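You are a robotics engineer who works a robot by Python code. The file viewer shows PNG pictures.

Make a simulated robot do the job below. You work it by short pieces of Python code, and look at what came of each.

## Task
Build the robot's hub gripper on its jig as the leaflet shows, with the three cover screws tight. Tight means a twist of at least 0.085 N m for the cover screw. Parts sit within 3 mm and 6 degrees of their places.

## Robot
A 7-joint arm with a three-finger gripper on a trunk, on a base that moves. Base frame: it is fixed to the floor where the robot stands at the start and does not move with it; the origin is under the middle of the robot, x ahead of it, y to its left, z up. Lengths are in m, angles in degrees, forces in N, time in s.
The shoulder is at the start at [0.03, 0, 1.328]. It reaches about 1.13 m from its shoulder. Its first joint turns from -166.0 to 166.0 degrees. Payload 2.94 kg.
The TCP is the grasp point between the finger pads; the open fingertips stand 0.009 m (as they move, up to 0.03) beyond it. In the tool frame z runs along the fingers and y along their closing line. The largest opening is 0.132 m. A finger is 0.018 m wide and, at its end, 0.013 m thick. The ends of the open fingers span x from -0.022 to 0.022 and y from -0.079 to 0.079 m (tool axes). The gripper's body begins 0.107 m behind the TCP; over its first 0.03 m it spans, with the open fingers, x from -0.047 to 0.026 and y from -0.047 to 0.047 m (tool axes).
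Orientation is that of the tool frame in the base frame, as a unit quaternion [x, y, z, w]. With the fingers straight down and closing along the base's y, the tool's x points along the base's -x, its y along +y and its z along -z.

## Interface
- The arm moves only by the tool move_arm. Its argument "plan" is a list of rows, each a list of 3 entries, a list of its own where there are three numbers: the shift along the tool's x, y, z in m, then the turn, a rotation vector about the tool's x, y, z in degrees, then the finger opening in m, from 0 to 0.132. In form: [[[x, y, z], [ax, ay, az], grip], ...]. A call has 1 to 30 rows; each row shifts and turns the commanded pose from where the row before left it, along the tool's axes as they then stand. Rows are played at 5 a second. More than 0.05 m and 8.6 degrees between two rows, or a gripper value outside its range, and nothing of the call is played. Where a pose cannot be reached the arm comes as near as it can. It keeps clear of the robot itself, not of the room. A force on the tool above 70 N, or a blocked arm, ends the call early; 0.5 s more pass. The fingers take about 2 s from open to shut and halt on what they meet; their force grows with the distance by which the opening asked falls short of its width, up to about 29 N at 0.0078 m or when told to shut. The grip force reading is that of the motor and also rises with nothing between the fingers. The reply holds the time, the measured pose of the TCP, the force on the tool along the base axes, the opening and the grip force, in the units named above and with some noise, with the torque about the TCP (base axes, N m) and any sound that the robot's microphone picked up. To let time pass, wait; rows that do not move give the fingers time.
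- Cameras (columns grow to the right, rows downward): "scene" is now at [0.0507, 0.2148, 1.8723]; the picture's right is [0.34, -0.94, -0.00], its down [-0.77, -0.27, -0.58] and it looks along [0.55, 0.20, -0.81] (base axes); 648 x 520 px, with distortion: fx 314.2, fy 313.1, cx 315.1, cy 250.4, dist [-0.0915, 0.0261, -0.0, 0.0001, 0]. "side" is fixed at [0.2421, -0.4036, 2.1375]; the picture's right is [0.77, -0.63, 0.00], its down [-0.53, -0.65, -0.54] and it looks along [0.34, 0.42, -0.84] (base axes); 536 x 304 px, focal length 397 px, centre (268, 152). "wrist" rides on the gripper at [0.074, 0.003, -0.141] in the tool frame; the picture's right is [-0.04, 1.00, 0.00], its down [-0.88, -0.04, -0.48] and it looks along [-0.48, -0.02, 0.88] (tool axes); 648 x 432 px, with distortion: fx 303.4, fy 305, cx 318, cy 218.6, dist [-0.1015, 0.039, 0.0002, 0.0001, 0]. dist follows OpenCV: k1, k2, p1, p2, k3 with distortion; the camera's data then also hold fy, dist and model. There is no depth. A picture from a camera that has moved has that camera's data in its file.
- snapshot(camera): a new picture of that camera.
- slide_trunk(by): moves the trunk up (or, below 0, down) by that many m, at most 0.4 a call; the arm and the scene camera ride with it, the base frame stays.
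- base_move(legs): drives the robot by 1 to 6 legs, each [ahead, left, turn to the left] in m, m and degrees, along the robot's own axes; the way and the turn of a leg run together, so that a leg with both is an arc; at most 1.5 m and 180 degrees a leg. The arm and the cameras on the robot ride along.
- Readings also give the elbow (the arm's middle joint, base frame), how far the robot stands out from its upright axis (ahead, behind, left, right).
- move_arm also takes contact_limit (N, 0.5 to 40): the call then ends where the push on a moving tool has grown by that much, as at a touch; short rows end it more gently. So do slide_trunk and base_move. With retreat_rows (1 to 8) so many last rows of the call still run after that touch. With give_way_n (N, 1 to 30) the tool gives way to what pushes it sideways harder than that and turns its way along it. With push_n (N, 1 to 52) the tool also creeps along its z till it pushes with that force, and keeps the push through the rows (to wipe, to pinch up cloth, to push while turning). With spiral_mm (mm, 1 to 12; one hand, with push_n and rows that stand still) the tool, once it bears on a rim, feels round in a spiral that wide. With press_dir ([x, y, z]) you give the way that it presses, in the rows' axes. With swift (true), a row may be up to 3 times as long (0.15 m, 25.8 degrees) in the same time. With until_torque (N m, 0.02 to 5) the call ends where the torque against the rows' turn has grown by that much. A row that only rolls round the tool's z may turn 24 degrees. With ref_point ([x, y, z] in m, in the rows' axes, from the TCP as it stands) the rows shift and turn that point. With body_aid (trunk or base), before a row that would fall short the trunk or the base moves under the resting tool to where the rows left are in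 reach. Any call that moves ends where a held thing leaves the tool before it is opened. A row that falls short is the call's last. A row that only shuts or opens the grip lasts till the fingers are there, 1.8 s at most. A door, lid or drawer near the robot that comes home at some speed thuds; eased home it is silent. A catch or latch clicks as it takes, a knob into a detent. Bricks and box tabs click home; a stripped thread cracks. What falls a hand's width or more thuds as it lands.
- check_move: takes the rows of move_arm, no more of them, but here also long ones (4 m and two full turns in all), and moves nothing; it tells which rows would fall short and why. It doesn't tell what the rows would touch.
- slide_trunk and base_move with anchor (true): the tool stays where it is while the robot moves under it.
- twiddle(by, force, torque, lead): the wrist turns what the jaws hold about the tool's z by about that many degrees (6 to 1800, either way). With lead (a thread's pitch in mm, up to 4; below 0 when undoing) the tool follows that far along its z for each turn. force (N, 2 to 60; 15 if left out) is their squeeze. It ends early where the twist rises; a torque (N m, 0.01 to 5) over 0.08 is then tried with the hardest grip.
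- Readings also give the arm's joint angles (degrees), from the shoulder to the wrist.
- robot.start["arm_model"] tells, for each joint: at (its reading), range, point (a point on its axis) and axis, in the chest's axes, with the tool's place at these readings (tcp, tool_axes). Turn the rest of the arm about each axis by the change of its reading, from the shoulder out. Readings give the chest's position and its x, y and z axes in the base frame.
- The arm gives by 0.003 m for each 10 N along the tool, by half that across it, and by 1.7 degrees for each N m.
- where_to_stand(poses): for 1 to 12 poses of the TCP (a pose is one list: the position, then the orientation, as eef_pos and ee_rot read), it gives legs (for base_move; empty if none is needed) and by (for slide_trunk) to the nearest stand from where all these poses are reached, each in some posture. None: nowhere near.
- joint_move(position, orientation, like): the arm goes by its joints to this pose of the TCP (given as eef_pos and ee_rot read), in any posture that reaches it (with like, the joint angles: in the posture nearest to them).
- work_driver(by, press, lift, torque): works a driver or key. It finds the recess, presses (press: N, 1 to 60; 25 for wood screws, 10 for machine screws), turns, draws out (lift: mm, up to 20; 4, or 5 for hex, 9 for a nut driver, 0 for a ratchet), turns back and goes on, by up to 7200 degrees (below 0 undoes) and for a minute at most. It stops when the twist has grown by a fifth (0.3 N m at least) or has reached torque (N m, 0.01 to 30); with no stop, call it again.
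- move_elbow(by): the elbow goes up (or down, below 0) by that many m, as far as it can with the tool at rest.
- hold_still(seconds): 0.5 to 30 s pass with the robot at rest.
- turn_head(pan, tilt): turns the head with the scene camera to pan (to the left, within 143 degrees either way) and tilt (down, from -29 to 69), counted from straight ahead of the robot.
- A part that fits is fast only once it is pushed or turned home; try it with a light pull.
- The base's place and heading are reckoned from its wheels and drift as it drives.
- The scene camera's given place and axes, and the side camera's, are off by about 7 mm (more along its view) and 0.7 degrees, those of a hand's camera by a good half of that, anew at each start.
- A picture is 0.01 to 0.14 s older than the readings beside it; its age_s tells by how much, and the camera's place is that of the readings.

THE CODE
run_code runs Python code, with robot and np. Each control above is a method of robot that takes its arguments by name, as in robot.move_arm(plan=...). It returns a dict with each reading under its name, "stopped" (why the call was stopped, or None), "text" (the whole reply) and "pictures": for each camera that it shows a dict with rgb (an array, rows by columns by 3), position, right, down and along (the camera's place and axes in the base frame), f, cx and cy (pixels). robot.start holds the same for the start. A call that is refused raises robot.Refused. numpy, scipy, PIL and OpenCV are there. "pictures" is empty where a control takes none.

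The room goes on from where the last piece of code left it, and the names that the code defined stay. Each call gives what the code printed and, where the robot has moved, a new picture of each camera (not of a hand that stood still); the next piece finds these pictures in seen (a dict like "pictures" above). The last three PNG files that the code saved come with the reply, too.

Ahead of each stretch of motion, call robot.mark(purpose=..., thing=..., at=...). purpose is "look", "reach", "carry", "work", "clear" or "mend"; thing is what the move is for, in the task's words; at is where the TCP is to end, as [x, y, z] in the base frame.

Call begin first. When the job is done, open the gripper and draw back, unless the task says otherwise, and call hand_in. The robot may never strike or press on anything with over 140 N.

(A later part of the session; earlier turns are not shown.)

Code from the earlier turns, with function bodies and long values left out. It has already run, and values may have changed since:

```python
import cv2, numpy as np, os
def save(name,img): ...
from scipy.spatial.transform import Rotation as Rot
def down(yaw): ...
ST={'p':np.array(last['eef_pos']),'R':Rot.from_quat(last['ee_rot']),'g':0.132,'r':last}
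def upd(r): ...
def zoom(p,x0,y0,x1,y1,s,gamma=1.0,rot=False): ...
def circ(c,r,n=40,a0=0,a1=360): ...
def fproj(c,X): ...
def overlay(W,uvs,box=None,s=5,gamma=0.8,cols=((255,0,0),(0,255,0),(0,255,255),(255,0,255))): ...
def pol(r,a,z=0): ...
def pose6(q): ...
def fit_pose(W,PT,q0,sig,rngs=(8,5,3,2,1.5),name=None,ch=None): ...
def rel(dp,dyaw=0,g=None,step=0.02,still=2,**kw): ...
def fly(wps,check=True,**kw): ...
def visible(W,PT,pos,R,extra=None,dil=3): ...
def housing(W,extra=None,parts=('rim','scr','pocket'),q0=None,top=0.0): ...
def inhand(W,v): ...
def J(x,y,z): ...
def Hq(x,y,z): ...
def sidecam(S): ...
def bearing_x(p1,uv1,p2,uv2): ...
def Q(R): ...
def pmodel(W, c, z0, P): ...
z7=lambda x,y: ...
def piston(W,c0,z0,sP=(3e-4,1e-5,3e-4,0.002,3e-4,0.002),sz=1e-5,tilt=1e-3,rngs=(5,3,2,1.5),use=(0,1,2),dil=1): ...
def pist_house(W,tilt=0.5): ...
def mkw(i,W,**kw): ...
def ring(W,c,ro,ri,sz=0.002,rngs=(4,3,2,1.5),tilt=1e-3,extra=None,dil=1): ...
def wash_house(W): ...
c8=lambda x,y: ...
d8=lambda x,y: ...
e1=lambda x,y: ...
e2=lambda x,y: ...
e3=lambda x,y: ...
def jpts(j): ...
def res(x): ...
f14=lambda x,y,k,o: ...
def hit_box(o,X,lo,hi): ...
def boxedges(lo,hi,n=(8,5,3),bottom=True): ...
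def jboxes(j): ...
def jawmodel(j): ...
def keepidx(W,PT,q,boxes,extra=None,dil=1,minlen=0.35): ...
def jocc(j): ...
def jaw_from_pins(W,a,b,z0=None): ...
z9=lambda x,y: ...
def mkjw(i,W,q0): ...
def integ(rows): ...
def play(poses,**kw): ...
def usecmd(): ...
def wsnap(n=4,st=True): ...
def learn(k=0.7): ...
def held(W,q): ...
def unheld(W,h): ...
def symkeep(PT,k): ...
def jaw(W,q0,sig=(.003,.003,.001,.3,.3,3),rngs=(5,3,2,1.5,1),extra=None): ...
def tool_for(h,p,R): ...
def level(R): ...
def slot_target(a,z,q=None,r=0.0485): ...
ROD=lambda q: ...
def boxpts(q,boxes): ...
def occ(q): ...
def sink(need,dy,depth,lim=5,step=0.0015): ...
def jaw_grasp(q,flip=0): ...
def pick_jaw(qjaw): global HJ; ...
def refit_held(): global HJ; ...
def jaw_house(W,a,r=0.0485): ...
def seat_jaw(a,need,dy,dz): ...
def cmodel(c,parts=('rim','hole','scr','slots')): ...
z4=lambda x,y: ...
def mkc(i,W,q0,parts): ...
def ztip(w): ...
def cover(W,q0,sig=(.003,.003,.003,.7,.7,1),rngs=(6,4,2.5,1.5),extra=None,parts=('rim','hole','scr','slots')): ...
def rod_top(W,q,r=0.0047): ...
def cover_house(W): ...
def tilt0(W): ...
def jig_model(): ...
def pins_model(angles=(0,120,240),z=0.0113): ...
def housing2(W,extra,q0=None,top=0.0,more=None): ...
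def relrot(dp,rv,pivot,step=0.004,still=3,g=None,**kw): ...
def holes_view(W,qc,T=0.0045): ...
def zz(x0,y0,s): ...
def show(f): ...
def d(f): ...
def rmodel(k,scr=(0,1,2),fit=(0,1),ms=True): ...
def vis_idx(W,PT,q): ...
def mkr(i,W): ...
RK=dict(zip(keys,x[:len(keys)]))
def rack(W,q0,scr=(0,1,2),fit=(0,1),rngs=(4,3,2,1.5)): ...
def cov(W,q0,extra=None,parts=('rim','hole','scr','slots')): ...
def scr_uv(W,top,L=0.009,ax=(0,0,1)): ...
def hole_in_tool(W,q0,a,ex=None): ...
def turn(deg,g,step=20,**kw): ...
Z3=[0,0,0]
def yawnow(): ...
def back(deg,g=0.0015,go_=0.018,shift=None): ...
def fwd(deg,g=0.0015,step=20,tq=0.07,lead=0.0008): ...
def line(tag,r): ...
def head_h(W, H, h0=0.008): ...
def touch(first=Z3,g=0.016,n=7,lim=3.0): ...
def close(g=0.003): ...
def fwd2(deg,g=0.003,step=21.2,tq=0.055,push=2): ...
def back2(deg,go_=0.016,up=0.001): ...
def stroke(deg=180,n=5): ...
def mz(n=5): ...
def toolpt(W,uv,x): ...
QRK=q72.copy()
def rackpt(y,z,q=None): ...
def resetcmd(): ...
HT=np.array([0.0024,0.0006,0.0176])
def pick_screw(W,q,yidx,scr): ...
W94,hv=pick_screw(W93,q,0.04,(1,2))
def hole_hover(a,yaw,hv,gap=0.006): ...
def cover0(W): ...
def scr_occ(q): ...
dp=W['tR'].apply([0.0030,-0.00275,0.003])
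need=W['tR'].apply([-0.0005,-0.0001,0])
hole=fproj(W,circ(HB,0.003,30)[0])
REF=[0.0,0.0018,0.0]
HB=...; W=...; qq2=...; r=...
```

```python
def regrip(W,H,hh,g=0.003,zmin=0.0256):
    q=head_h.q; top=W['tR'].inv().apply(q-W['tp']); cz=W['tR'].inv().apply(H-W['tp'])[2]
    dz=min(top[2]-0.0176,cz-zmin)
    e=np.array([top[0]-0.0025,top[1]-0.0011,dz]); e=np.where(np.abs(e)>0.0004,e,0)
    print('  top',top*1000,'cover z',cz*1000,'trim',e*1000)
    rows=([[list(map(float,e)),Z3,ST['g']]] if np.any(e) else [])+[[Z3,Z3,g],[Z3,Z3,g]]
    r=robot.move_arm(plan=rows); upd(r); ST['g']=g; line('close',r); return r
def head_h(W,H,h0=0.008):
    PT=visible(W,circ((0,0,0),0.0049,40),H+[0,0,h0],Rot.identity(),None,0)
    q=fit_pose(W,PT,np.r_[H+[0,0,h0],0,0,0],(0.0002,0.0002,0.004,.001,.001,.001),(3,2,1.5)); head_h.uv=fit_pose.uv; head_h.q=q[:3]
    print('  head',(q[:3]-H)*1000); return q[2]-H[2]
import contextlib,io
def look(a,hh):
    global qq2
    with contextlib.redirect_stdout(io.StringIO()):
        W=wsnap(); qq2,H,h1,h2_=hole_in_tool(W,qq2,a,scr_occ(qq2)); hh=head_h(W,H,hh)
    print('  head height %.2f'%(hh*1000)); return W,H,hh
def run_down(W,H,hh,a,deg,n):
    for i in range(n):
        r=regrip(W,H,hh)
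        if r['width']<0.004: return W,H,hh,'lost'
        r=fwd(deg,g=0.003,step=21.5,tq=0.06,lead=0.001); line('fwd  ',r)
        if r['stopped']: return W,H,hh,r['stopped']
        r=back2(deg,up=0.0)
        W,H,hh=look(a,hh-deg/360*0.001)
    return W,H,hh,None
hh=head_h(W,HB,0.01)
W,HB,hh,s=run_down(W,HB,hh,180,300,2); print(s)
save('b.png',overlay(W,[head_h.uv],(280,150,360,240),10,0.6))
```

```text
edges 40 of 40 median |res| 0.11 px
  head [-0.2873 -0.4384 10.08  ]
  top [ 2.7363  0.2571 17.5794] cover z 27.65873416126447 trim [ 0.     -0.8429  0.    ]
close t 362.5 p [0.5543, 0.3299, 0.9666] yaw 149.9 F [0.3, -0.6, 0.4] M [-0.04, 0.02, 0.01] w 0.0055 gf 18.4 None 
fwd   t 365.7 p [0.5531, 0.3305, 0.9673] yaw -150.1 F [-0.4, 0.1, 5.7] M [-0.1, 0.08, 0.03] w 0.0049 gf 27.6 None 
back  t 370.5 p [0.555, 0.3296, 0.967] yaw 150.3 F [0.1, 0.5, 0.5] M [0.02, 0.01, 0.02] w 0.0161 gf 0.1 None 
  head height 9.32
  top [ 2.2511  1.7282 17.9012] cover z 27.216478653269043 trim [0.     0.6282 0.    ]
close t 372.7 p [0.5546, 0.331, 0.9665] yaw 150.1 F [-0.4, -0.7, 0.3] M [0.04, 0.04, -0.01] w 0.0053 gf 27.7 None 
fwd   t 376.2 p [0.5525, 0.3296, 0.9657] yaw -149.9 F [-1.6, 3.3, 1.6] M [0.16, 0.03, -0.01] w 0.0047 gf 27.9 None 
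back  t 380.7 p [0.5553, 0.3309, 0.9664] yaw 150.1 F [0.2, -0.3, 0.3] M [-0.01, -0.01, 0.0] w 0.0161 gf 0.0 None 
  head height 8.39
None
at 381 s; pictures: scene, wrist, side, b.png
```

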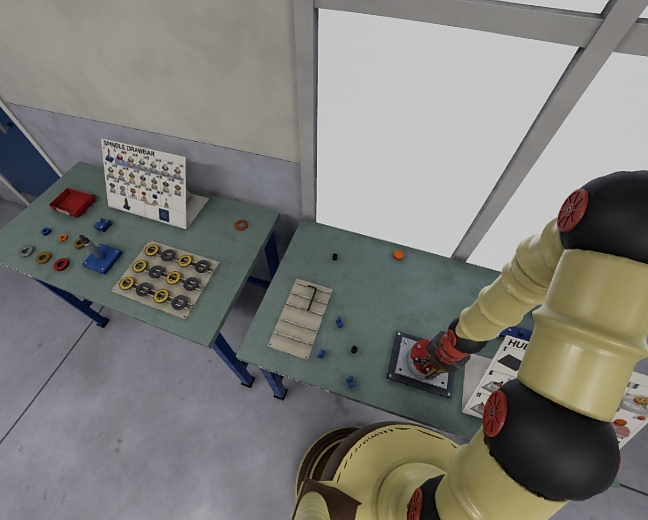

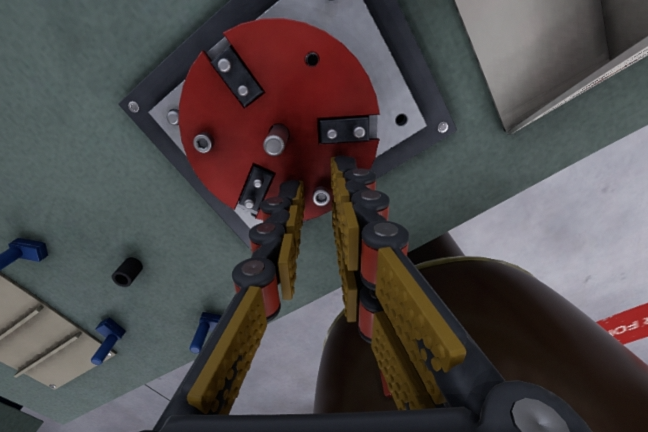

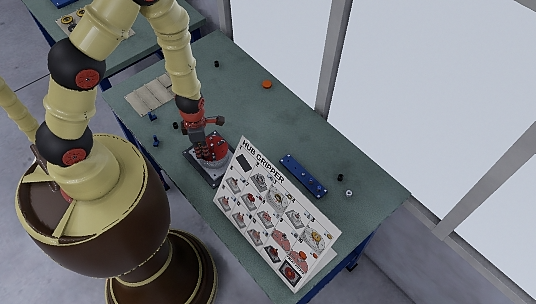

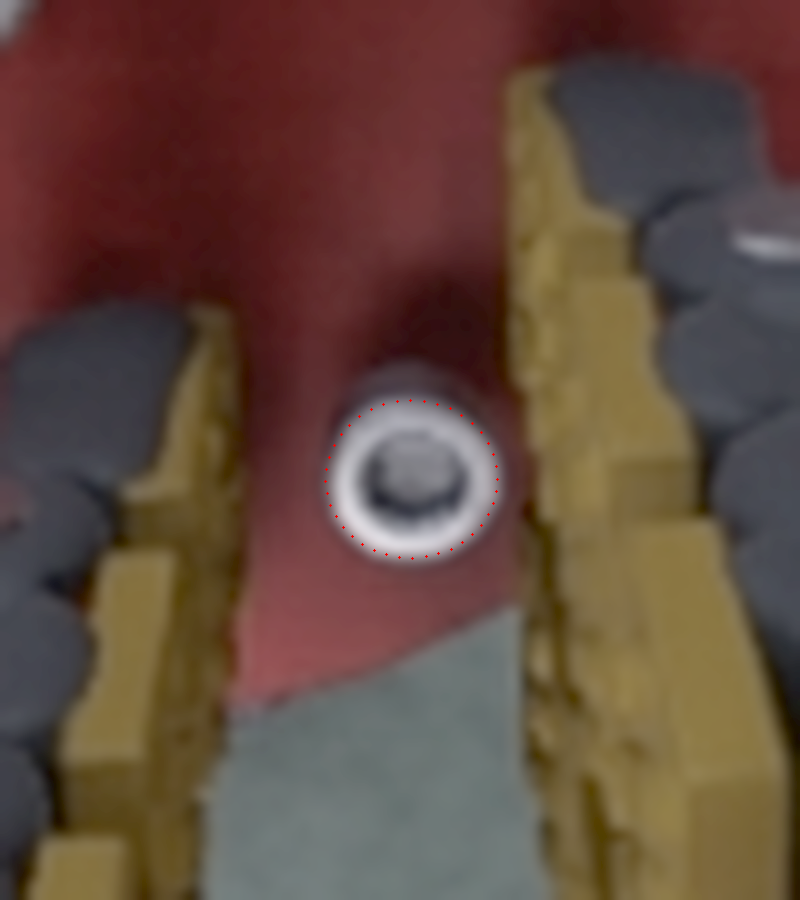

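```python
print(ST['r']['elbow'],ST['r']['text'].split('joint angles')[1][:60])
def run_down(W,H,hh,a,deg,n,g=0.0):
    for i in range(n):
        r=regrip(W,H,hh,g=g)
        if r['width']<0.004: return W,H,hh,'lost'
        r=fwd(deg,g=g,step=21.5,tq=0.09,lead=0.001 if hh>0.0078 else 0.0005); line('fwd  ',r)
        if r['stopped']: return W,H,hh,r['stopped']
        r=back2(deg,up=0.0 if hh>0.0085 else 0.0006); print('   elbow',r['elbow'])
        W,H,hh=look(a,hh-deg/360*0.001)
    return W,H,hh,None
W,HB,hh,s=run_down(W,HB,hh,180,300,3); print(s)
W99=wsnap()
save('b.png',zoom(W99,280,150,360,240,10,0.6))
```

```text
[0.5057, 0.3322, 1.6503] : [2.4, 30.2, 13.4, 136.2, -32.5, -0.1, -119.9]
elbow: [0.50
  top [ 2.6753  1.1967 17.6612] cover z 26.05336265208524 trim [0. 0. 0.]
close t 382.4 p [0.5554, 0.3308, 0.9649] yaw 150.1 F [-0.3, -0.7, 0.0] M [-0.06, 0.04, 0.0] w 0.0053 gf 27.6 None 
fwd   t 385.9 p [0.5543, 0.329, 0.9656] yaw -150.1 F [-1.5, -2.7, 2.3] M [-0.06, -0.01, 0.0] w 0.0047 gf 28.0 None 
back  t 390.5 p [0.5558, 0.3304, 0.9645] yaw 150.5 F [0.4, 1.1, 3.8] M [0.11, -0.03, -0.05] w 0.0158 gf 0.0 None 
   elbow [0.5069, 0.3308, 1.6472]
  head height 7.59
  top [ 2.6426  1.4713 17.4682] cover z 25.054358461891677 trim [ 0.      0.     -0.5456]
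close t 392.5 p [0.5551, 0.3301, 0.9644] yaw 150.3 F [-0.2, 0.5, 0.8] M [0.03, -0.01, 0.0] w 0.0063 gf 29.2 None 
fwd   t 395.5 p [0.5519, 0.3296, 0.9644] yaw -106.8 F [0.1, 0.0, 0.2] M [0.02, 0.04, -0.05] w 0.005 gf 28.0 stopped in row 14: the torque grew by the amount asked; the commanded pose is now the measured one 
stopped in row 14: the torque grew by the amount asked; the commanded pose is now the measured one
  tcp [0.5521 0.3283 0.9651] (read [0.5518 0.3296 0.9644] ) ypr [-106.75    0.37   -0.23] F [0.7, 0.5, 1.9] w 0.005
  meas-cmd [-4.2949 -1.342  -2.5533] [  0.1885   0.1704 103.118 ]
at 396 s; pictures: scene, wrist, side, b.png
```

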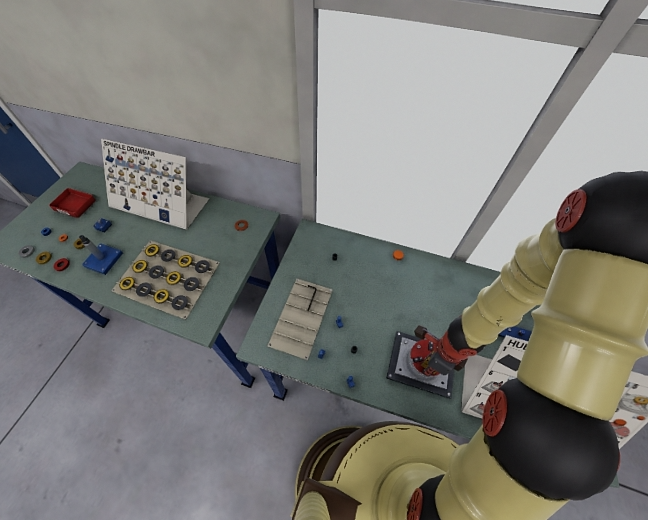

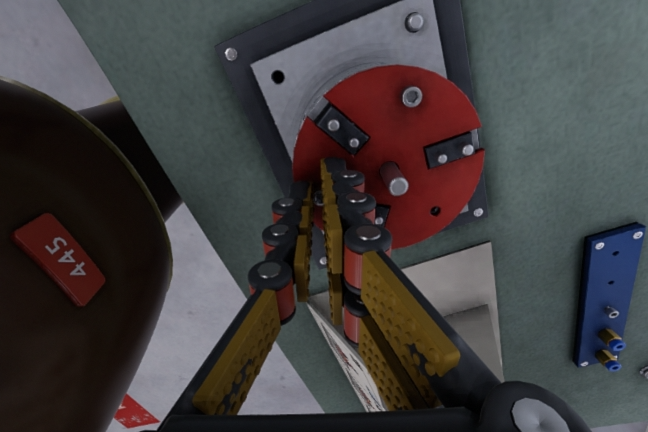

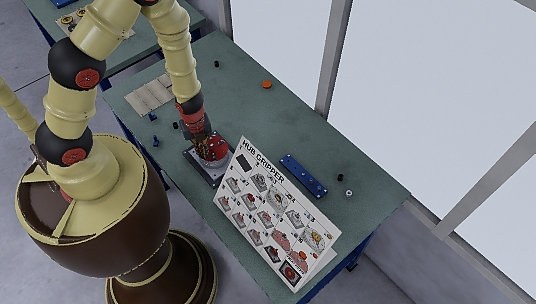

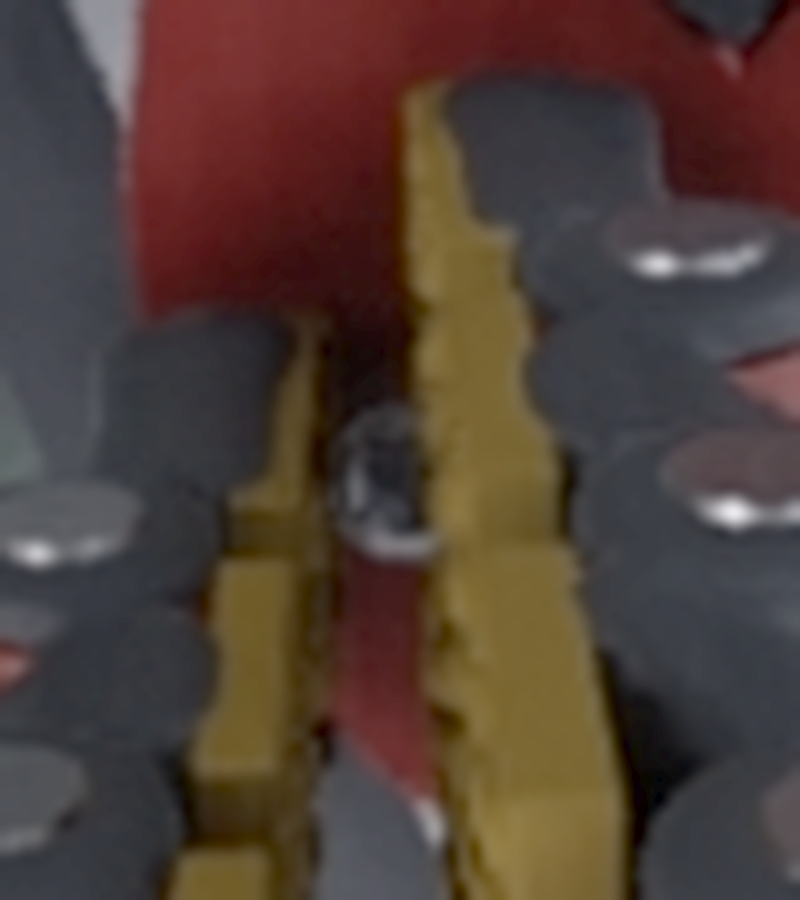

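```python
def tighten(nmax=5,first_up=0.0004):
    hits=0
    for i in range(nmax):
        rows=[[[0,0,-first_up if i==0 else 0],[0,0,3.5],0.0],[Z3,[0,0,3.5],0.0]]
        r=robot.move_arm(plan=rows,ref_point=REF); upd(r); line('step',r)
        if r['width']<0.003: return 'lost'
        hits+= r['moment'][2]>0.125
        if hits>=2: return 'tight'
    return 'not yet'
print(tighten()); mz(3)
W100=W=wsnap()
q0=cover0(W); qq2,HB,h1,h2_=hole_in_tool(W,q0,180,scr_occ(q0))
save('b.png',zoom(W,280,150,360,240,10,0.6))
```

```text
step t 396.8 p [0.5518, 0.3296, 0.9645] yaw -113.4 F [-1.5, 0.0, 6.7] M [-0.01, 0.0, 0.1] w 0.005 gf 28.1 None 
step t 397.8 p [0.5518, 0.3297, 0.9647] yaw -120.3 F [0.5, -0.2, 4.2] M [0.01, -0.06, 0.16] w 0.005 gf 27.4 None 
step t 398.5 p [0.552, 0.33, 0.9647] yaw -127.2 F [0.5, -0.7, 1.9] M [0.11, 0.02, 0.23] w 0.0058 gf 28.1 None 
tight
Mz [0.21 0.17 0.14] mean 0.173 F [ 1.5 -0.1  2.7] w 0.0058 gf 27.8 t 399.3
  tcp [0.5527 0.3285 0.9644] (read [0.5521 0.33   0.9647] ) ypr [-127.51    0.2    -0.07] F [0.7, 1.1, 0.7] w 0.0058
  meas-cmd [-3.6557 -1.1186 -3.2621] [ 0.0551 -0.0721 82.3556]
   edges 121 of 121 median |res| 0.27 px
  cover [0.5966 0.3308 0.94   0.4214 0.1103 1.7742]
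   edges 66 of 66 median |res| 0.15 px
   edges 66 of 66 median |res| 0.15 px
  housing [0.5964 0.3313 0.9336 0.2934 0.0887 1.6262] sd [0.0001 0.0001 0.0002 0.0916 0.0967 0.048 ]
  hole (cover) [ 2.5081  1.5361 24.3188]  (flange) [ 2.8285  1.0833 26.3041]
at 400 s; pictures: scene, wrist, side, b.png
```

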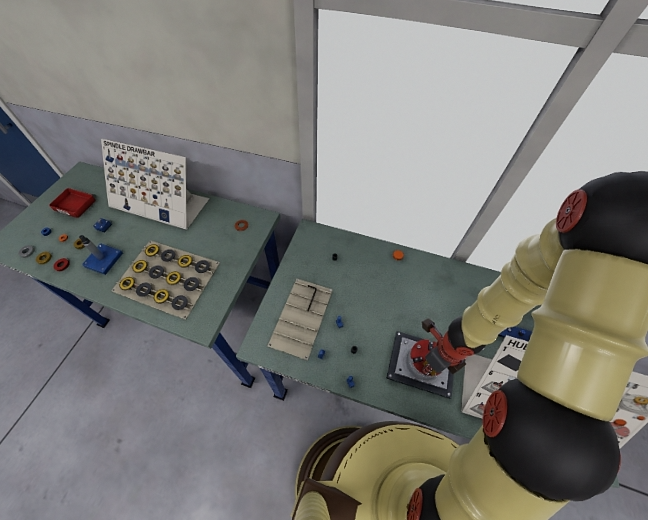

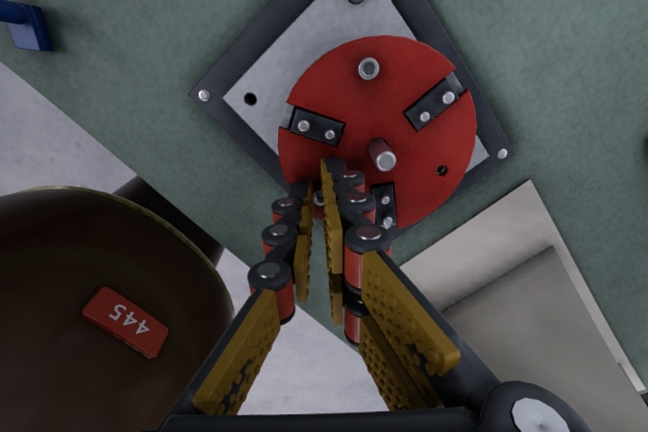

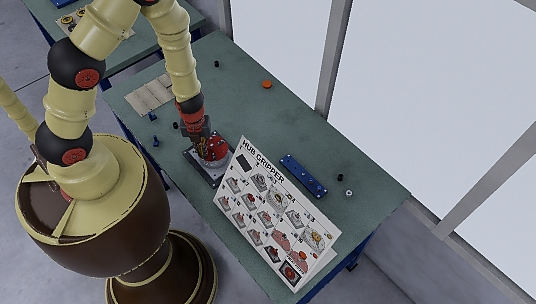

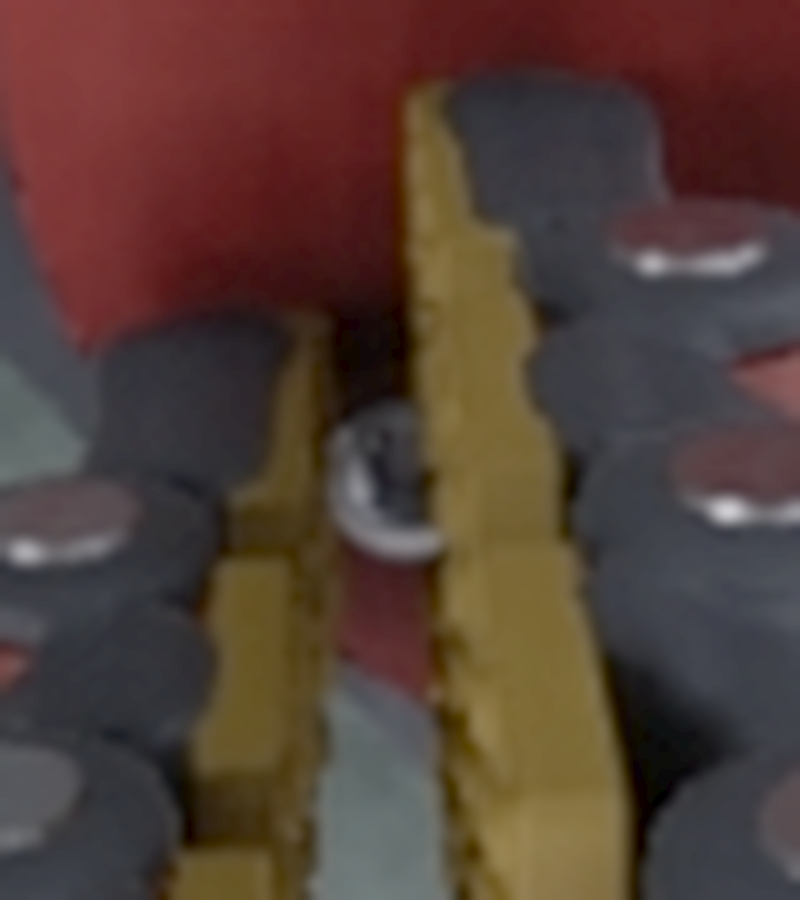

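```python
SCREWS=[60,180]
Rt=down(20)
pg=rackpt(0.0,RK['hh'])-Rt.apply(HT)
robot.mark(purpose='clear',thing='cover screw',at=[round(float(v),4) for v in ST['p']+[0,0,0.05]])
r=robot.move_arm(plan=[[[0,0,-0.0005],Z3,0.016],[Z3,Z3,0.016],[Z3,Z3,0.016]]); upd(r); ST['g']=0.016; line('open',r)
assert r['width']>0.012
robot.mark(purpose='reach',thing='cover screw',at=[round(float(v),4) for v in pg])
resetcmd(); p0=ST['p'].copy()
r=fly([(p0+[0,0,0.06],ST['R'],0.016),(np.array([0.775,0.29,1.02]),down(-30),0.022),(np.r_[pg[:2],0.975],Rt,0.022),(pg+[0,0.002,0.015],Rt,0.022)],rad=0.03)
W101=W=wsnap()
qr=rack(W,QRK,scr=(2,),rngs=(7,5,3,2,1.5))
p,R=pose6(qr); h=p+R.apply([0,0.0,RK['hh']]); q=ring(W,h,0.005,None,sz=1e-5,rngs=(3,2,1.5),dil=0); print(held(W,q)[0]*1000)
save('a.png',overlay(W,[rack.uv,ring.uv],(140,100,500,300),4,0.7))
```

```text
open t 401.2 p [0.5527, 0.3296, 0.9646] yaw -127.5 F [0.1, 0.5, 3.9] M [0.04, 0.0, -0.02] w 0.0159 gf 0.1 None 
27 rows
t 409.4 p [0.8012, 0.0639, 0.9183] ypr [19.7  0.  -0. ] F [-0.3, -0.2, 0.4] M [-0.01, 0.0, -0.03] w 0.0222 gf 0.0 J [25.4, 61.6, -7.6, 95.4, 0.0, 30.3, -45.1] stop: None
   > mean force: [0.14, 0.12, 0.08]
   > joints allow a turn about the tool's z of: [210.0, -120.0]
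  tcp [0.8007 0.0635 0.9181] (read [0.8012 0.0638 0.9184] ) ypr [19.71  0.03 -0.07] F [0.4, 0.7, -0.3] w 0.0222
  meas-cmd [-2.5469 -2.3752  2.0977] [-0.0721  0.0267 -0.2882]
   edges 187 of 187 median |res| 0.14 px
  rack [ 0.7991  0.0632  0.8727 -0.3926  0.4123  1.4635]
   edges 48 of 48 median |res| 0.13 px
  ring [ 0.7992  0.0633  0.8823 -0.      0.    ]
[ 1.3959  0.323  35.8539]
at 410 s; pictures: scene, wrist, side, a.png
```

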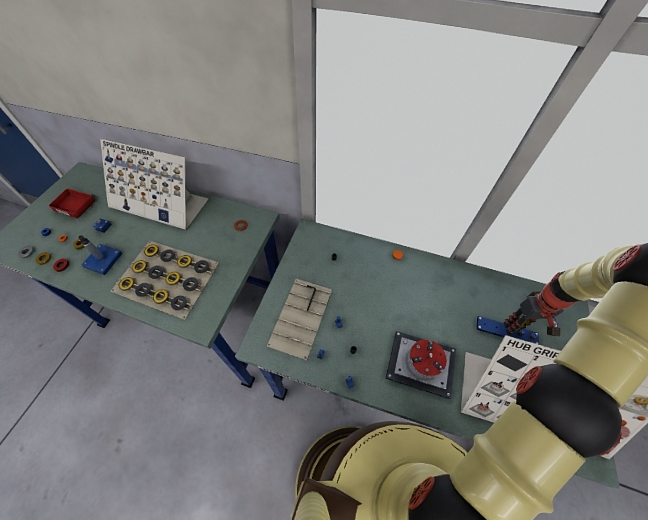

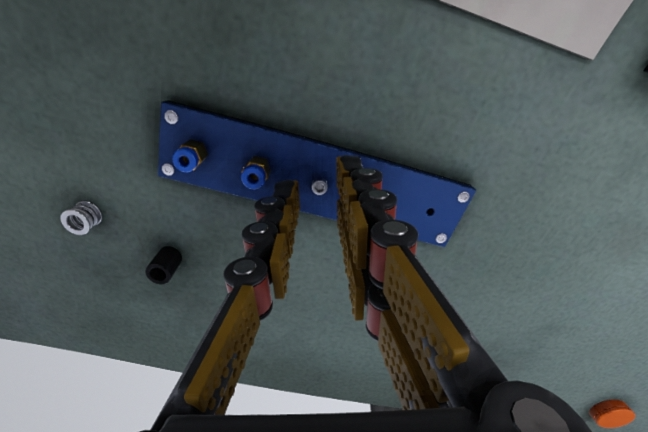

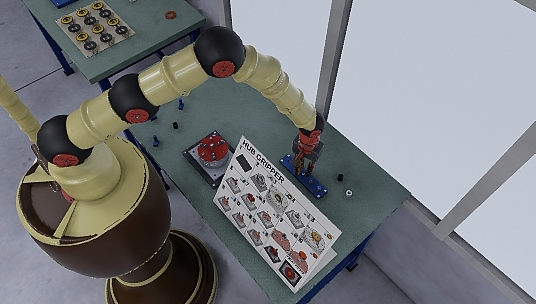

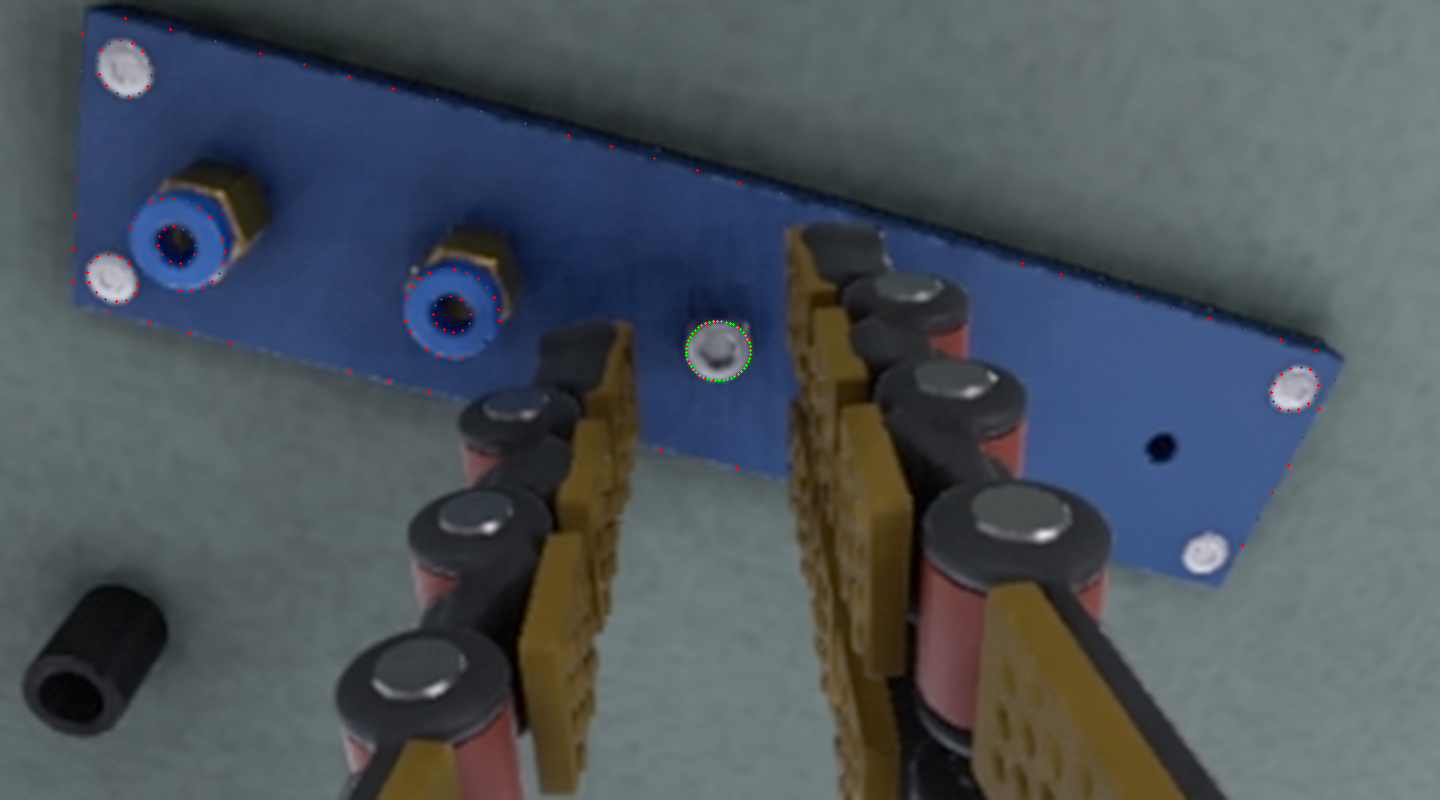

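```python
resetcmd()
def pick_screw(W,q,yidx,scr):
    dp=W['tR'].apply(held(W,q)[0]-HT)
    r=rel(dp,g=0.018,step=0.006,still=1)
    Wn=wsnap(); qr=rack(Wn,QRK,scr=scr,rngs=(5,3,2,1.5)); p,R=pose6(qr); h=p+R.apply([0,yidx,RK['hh']])
    q=ring(Wn,h,0.005,None,sz=1e-5,rngs=(3,2,1.5),dil=0); e=held(Wn,q)[0]-HT; print('left',e*1000)
    e=np.where(np.abs(e)>0.0005,e,0)
    p1=ST['p']+Wn['tR'].apply(e)
    r=play([(p1,ST['R'],0.003)]*3)
    Wn=wsnap(); qr=rack(Wn,QRK,scr=scr[1:],rngs=(5,3,2,1.5)); p,R=pose6(qr); h=p+R.apply([0,yidx,RK['hh']])
    hv=Wn['tR'].inv().apply(h-Wn['tp']); print('head top in tool',hv*1000)
    return Wn,hv
W102,hv=pick_screw(W101,q,0.0,(2,))
save('b.png',np.hstack([overlay(W102,[],(300,168,336,212),18,0.6),overlay(W102,[scr_uv(W102,[0.0024,0.0011,hv[2]])],(300,168,336,212),18,0.6)]))
```

```text
t 410.9 p [0.8024, 0.0627, 0.8997] ypr [19.7  -0.3   0.28] F [-1.2, 0.2, 0.3] M [-0.02, 0.04, 0.01] w 0.0182 gf 0.2 J [25.6, 63.4, -7.0, 94.1, 0.9, 29.0, -46.1] stop: None
   > joints allow a turn about the tool's z of: [210.0, -120.0]
  tcp [0.8023 0.0636 0.898 ] (read [0.8021 0.0631 0.8998] ) ypr [19.72 -0.22  0.28] F [1.3, 0.6, -0.6] w 0.0182
  meas-cmd [ 0.5817  0.0143 -1.8918] [ 0.351  -0.2518  0.0092]
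   edges 187 of 187 median |res| 0.15 px
  rack [ 0.8     0.0638  0.8727 -0.3802  0.3391  1.4479]
   edges 48 of 48 median |res| 0.08 px
  ring [ 0.8002  0.0639  0.8823 -0.      0.    ]
left [-0.4287  0.3939 -1.9369]
t 412.9 p [0.8041, 0.0647, 0.9007] ypr [19.7  -0.19  0.27] F [1.1, 0.7, 0.2] M [-0.03, 0.0, -0.01] w 0.0072 gf 9.4 J [25.5, 63.2, -7.0, 94.3, 0.9, 29.1, -46.0] stop: None
   > mean force: [-0.26, 0.1, 0.1]
   > joints allow a turn about the tool's z of: [210.0, -120.0]
  tcp [0.8032 0.0642 0.9012] (read [0.8039 0.0647 0.9008] ) ypr [19.78 -0.27  0.03] F [0.7, 0.8, 0.1] w 0.0062
  meas-cmd [ 1.4732  0.5761 -0.6695] [ 0.1023 -0.2989  0.0669]
   edges 182 of 182 median |res| 0.15 px
  rack [ 0.8007  0.0632  0.8743 -0.3201  0.3346  1.5287]
head top in tool [ 2.7171 -0.0268 17.2103]
at 413 s; pictures: scene, wrist, side, b.png
```

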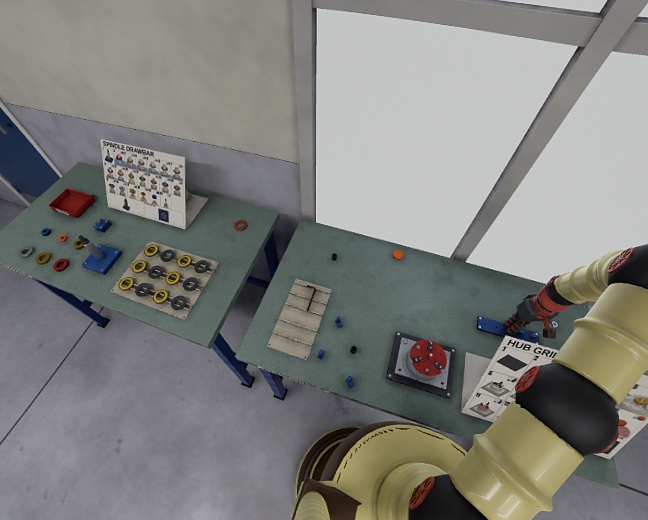

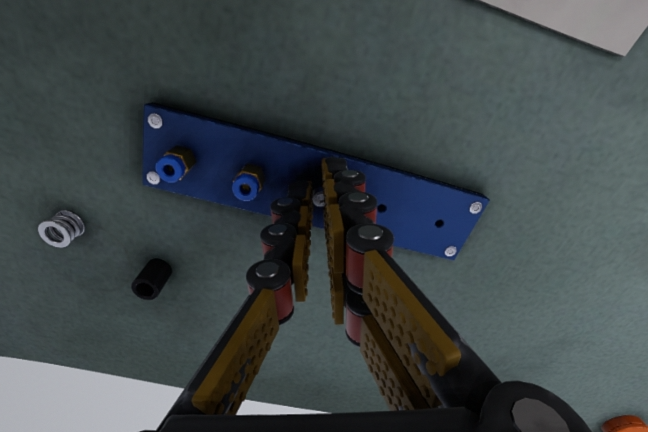

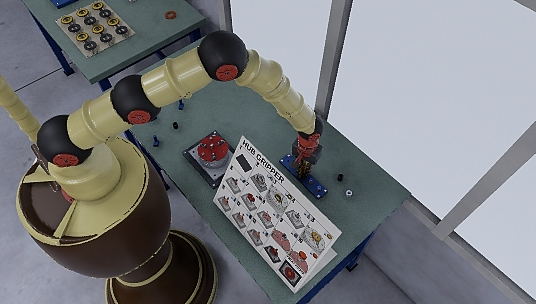

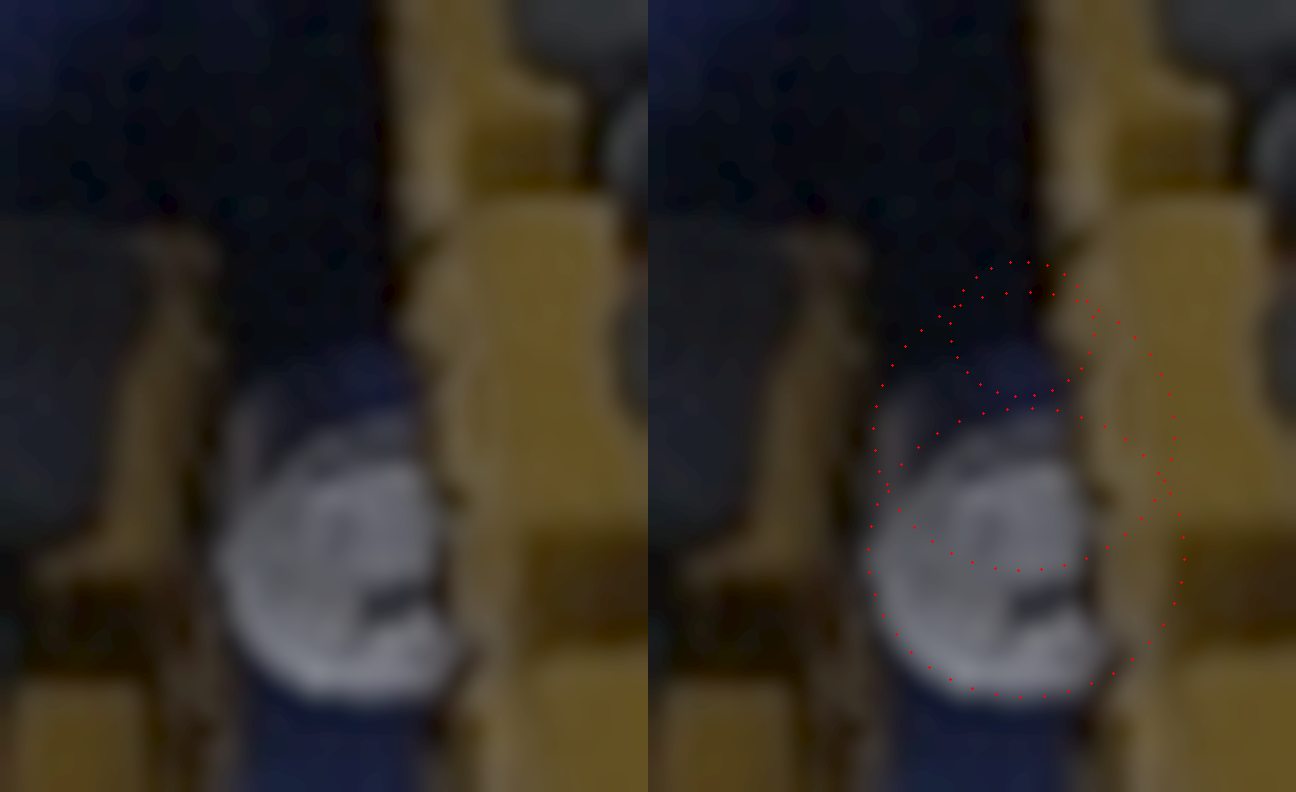

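```python
Rt=down(45); ph=hole_hover(300,45,hv); print(ph)
robot.mark(purpose='carry',thing='cover screw',at=[round(float(v),4) for v in ph-[0,0,0.015]])
p0=ST['p'].copy(); g=0.003
r=fly([(p0+[0,0,0.08],ST['R'],g),(np.array([0.78,0.30,1.022]),down(30),g),(np.r_[ph[:2]+[0.002,0],1.022],Rt,g),(ph+[0.002,0,0],Rt,g)],rad=0.025)
W103=W=wsnap()
q0=cover0(W); qq2,HC,h1,h2_=hole_in_tool(W,q0,300,scr_occ(q0))
hole=fproj(W,circ(HC,0.003,30)[0])
p,R=pose6(qq2)
for a in (60,180): head_h(W,p+R.apply(pol(0.0412,a)),0.006)
save('a.png',overlay(W,[cover.uv],(260,60,520,300),4,0.7))
save('b.png',np.hstack([overlay(W,[],(300,168,336,212),18,0.6),overlay(W,[scr_uv(W,[0.0024,0.0011,hv[2]]),hole],(300,168,336,212),18,0.6)]))
```

```text
[0.6176 0.2923 0.9822]
17 rows
t 417.5 p [0.622, 0.2918, 0.9828] ypr [44.92 -0.09 -0.21] F [-0.2, 0.3, -0.1] M [0.01, -0.02, 0.02] w 0.0059 gf 23.3 J [7.3, 34.3, 6.6, 130.2, -1.1, 8.5, -51.0] stop: None
   > mean force: [0.23, 0.2, 0.14]
   > joints allow a turn about the tool's z of: [220.0, -120.0]
  tcp [0.6203 0.2911 0.9828] (read [0.622  0.2918 0.9828] ) ypr [44.93  0.08 -0.27] F [-1.3, 0.0, 0.6] w 0.0059
  meas-cmd [ 1.5499 -0.9869 -0.6383] [-0.1684 -0.2146 -0.0073]
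   edges 85 of 85 median |res| 0.28 px
  cover [ 0.5936  0.3262  0.9396 -0.3319 -0.075   0.9425]
   edges 83 of 83 median |res| 0.30 px
   edges 83 of 83 median |res| 0.29 px
  housing [ 0.5935  0.3265  0.9339 -0.3394 -0.1045  1.5253] sd [0.0001 0.0001 0.0002 0.084  0.0935 0.0554]
  hole (cover) [ 3.829   3.8586 42.9563]  (flange) [ 3.3622  4.0508 44.1434]
Traceback (most recent call last):
  File "code141", line 11, in head_h
    q=fit_pose(W,PT,np.r_[H+[0,0,h0],0,0,0],(0.0002,0.0002,0.004,.001,.001,.001),(3,2,1.5)); head_h.uv=fit_pose.uv; head_h.q=q[:3]
  File "code25", line 5, in fit_pose
    q=efit([(W,fn) if ch is None else (W,fn,ch)],q0,sig,rngs); fit_pose.uv=fn(q)[0]
  File "code19", line 33, in efit
    e,w=find_edges(v[0],u,n,rg,v[2] if len(v)>2 else None); M.append((e,n,w))
        ~~~~~~~~~~^^^^^^^^^^^^^^^^^^^^^^^^^^^^^^^^^^^^^^^^
  File "code19", line 19, in find_edges
    prof=prof+cv2.remap(im,X,Y,cv2.INTER_CUBIC,borderMode=cv2.BORDER_REPLICATE).reshape(len(uv),len(ts),-1)/3
              ~~~~~~~~~^^^^^^^^^^^^^^^^^^^^^^^^^^^^^^^^^^^^^^^^^^^^^^^^^^^^^^^^
cv2.error: OpenCV(4.12.0) /io/opencv/modules/imgproc/src/imgwarp.cpp:1703: error: (-215:Assertion failed) !_map1.empty() in function 'remap'
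at 418 s; pictures: scene, wrist, side
```

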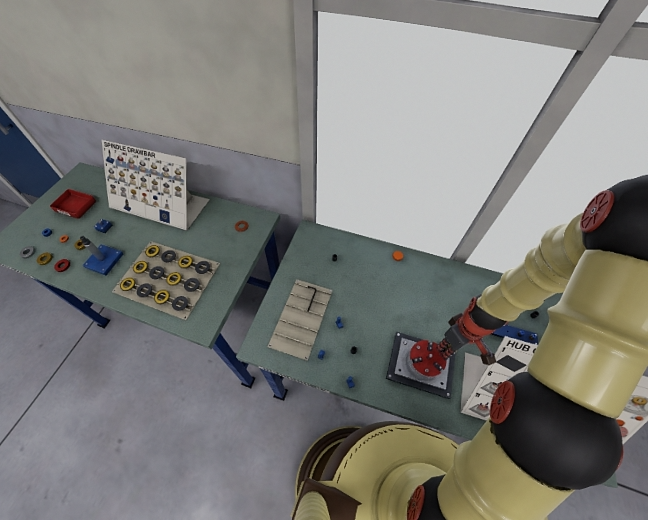

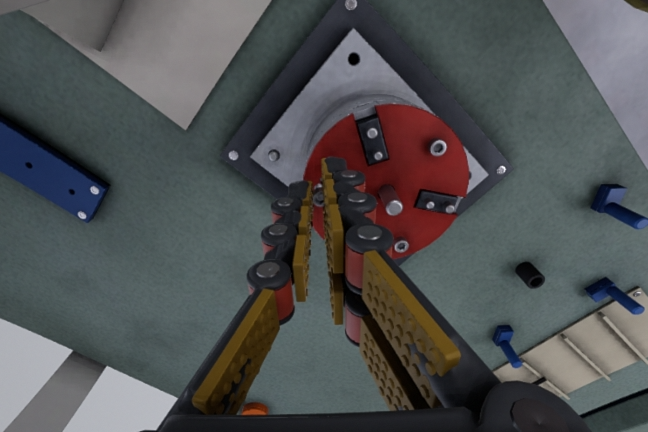

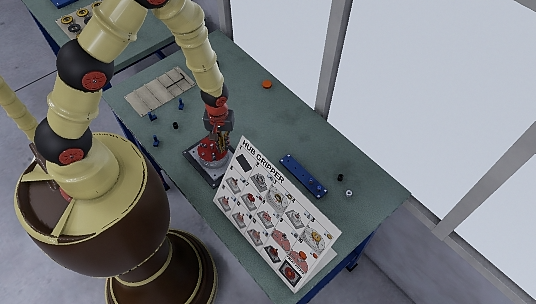

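```python
p,R=pose6(qq2); uvs=[]
for a in (60,180):
    H=p+R.apply(pol(0.0412,a)); q=fit_pose(W,circ((0,0,0),0.0049,40),np.r_[H+[0,0,0.006],0,0,0],(0.0002,0.0002,0.004,.001,.001,.001),(3,2,1.5)); print(a,(q[:3]-H)*1000); uvs.append(fit_pose.uv)
save('a.png',overlay(W,[cover.uv]+uvs,(280,80,500,280),5,0.7))
save('b.png',np.hstack([overlay(W,[],(300,168,336,212),18,0.6),overlay(W,[scr_uv(W,[0.0024,0.0011,hv[2]]),hole],(300,168,336,212),18,0.6)]))
```

```text
edges 40 of 40 median |res| 0.14 px
60 [-0.6279  0.2068  6.757 ]
   edges 40 of 40 median |res| 0.09 px
180 [-0.2474 -0.0648  6.6188]
at 418 s; pictures: a.png, b.png
```

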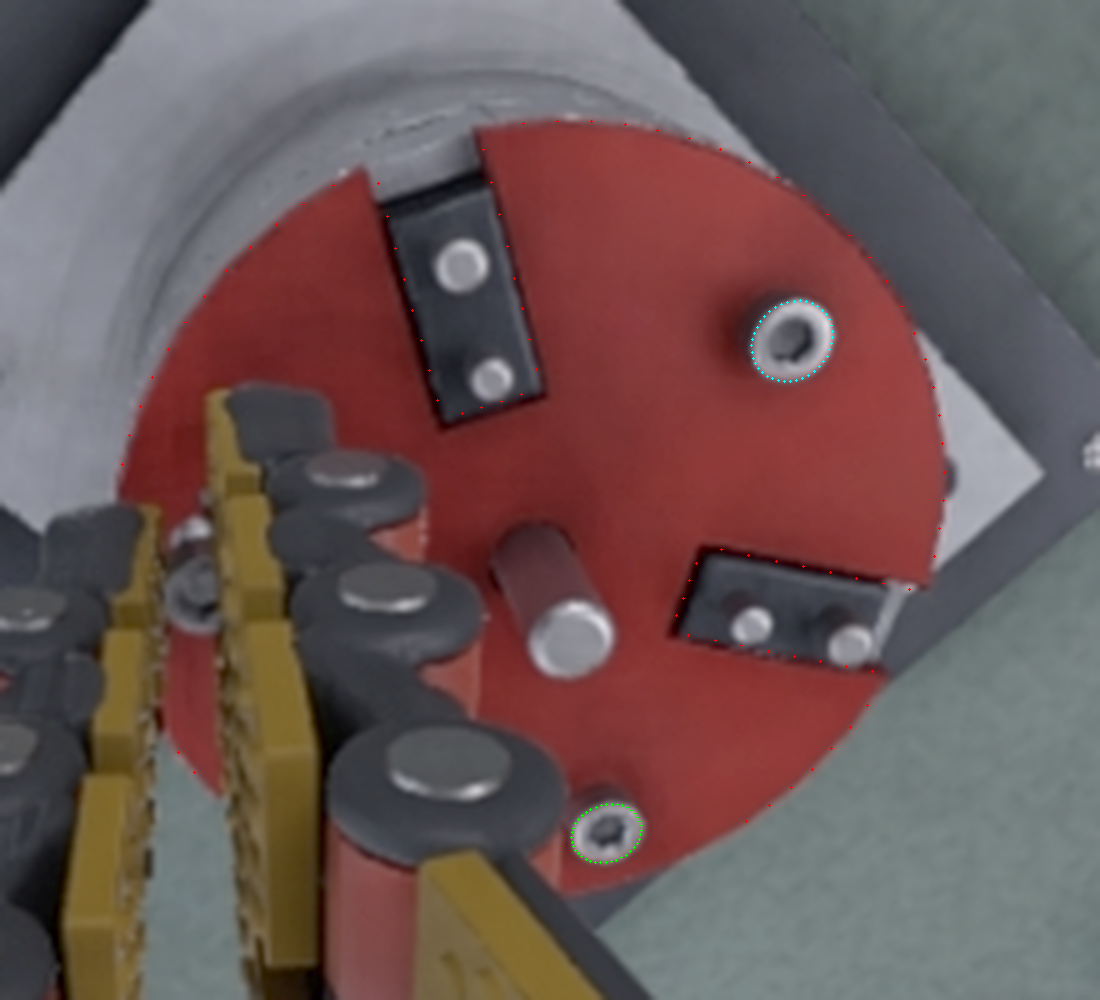

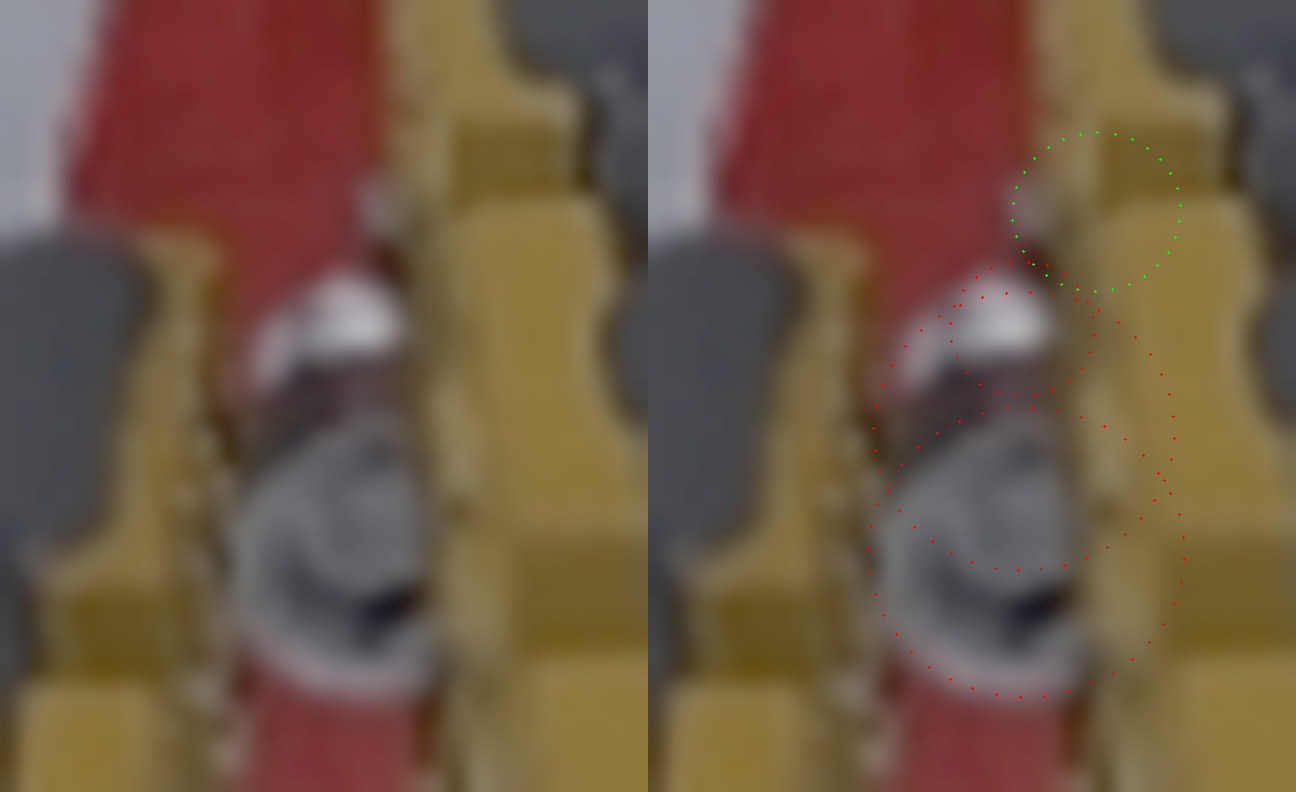

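```python
dp=W['tR'].apply([0.00125,0.00285,0.0035])
r=rel(dp,step=0.003,still=2)
W104=W=wsnap()
qq2,HC,h1,h2_=hole_in_tool(W,qq2,300,scr_occ(qq2))
hole=fproj(W,circ(HC,0.003,30)[0])
save('b.png',np.hstack([overlay(W,[],(300,168,336,212),18,0.6),overlay(W,[scr_uv(W,[0.0023,0.0011,hv[2]]),hole],(300,168,336,212),18,0.6)]))
```

```text
t 418.9 p [0.6179, 0.295, 0.9779] ypr [44.92 -0.09 -0.21] F [-0.6, 0.6, -0.3] M [0.0, -0.01, 0.0] w 0.0059 gf 23.5 J [7.0, 34.6, 7.1, 130.4, -1.4, 7.7, -50.5] stop: None
   > mean force: [-0.17, 0.04, -0.55]
   > joints allow a turn about the tool's z of: [230.0, -120.0]
  tcp [0.6181 0.2934 0.9784] (read [0.6181 0.2949 0.978 ] ) ypr [44.88  0.06 -0.28] F [-0.6, -0.5, 1.2] w 0.0059
  meas-cmd [ 2.266   0.2237 -1.5343] [-0.1773 -0.2406 -0.0486]
   edges 88 of 88 median |res| 0.31 px
  cover [ 0.5942  0.3265  0.9395 -0.3402 -0.1234  1.1409]
   edges 84 of 84 median |res| 0.29 px
   edges 84 of 84 median |res| 0.27 px
  housing [ 0.5942  0.3267  0.9338 -0.3257 -0.0951  1.4751] sd [0.0001 0.0001 0.0002 0.0845 0.0932 0.0515]
  hole (cover) [ 3.2513  0.3656 38.6179]  (flange) [ 2.8702  0.5607 39.8921]
at 419 s; pictures: scene, wrist, side, b.png
```

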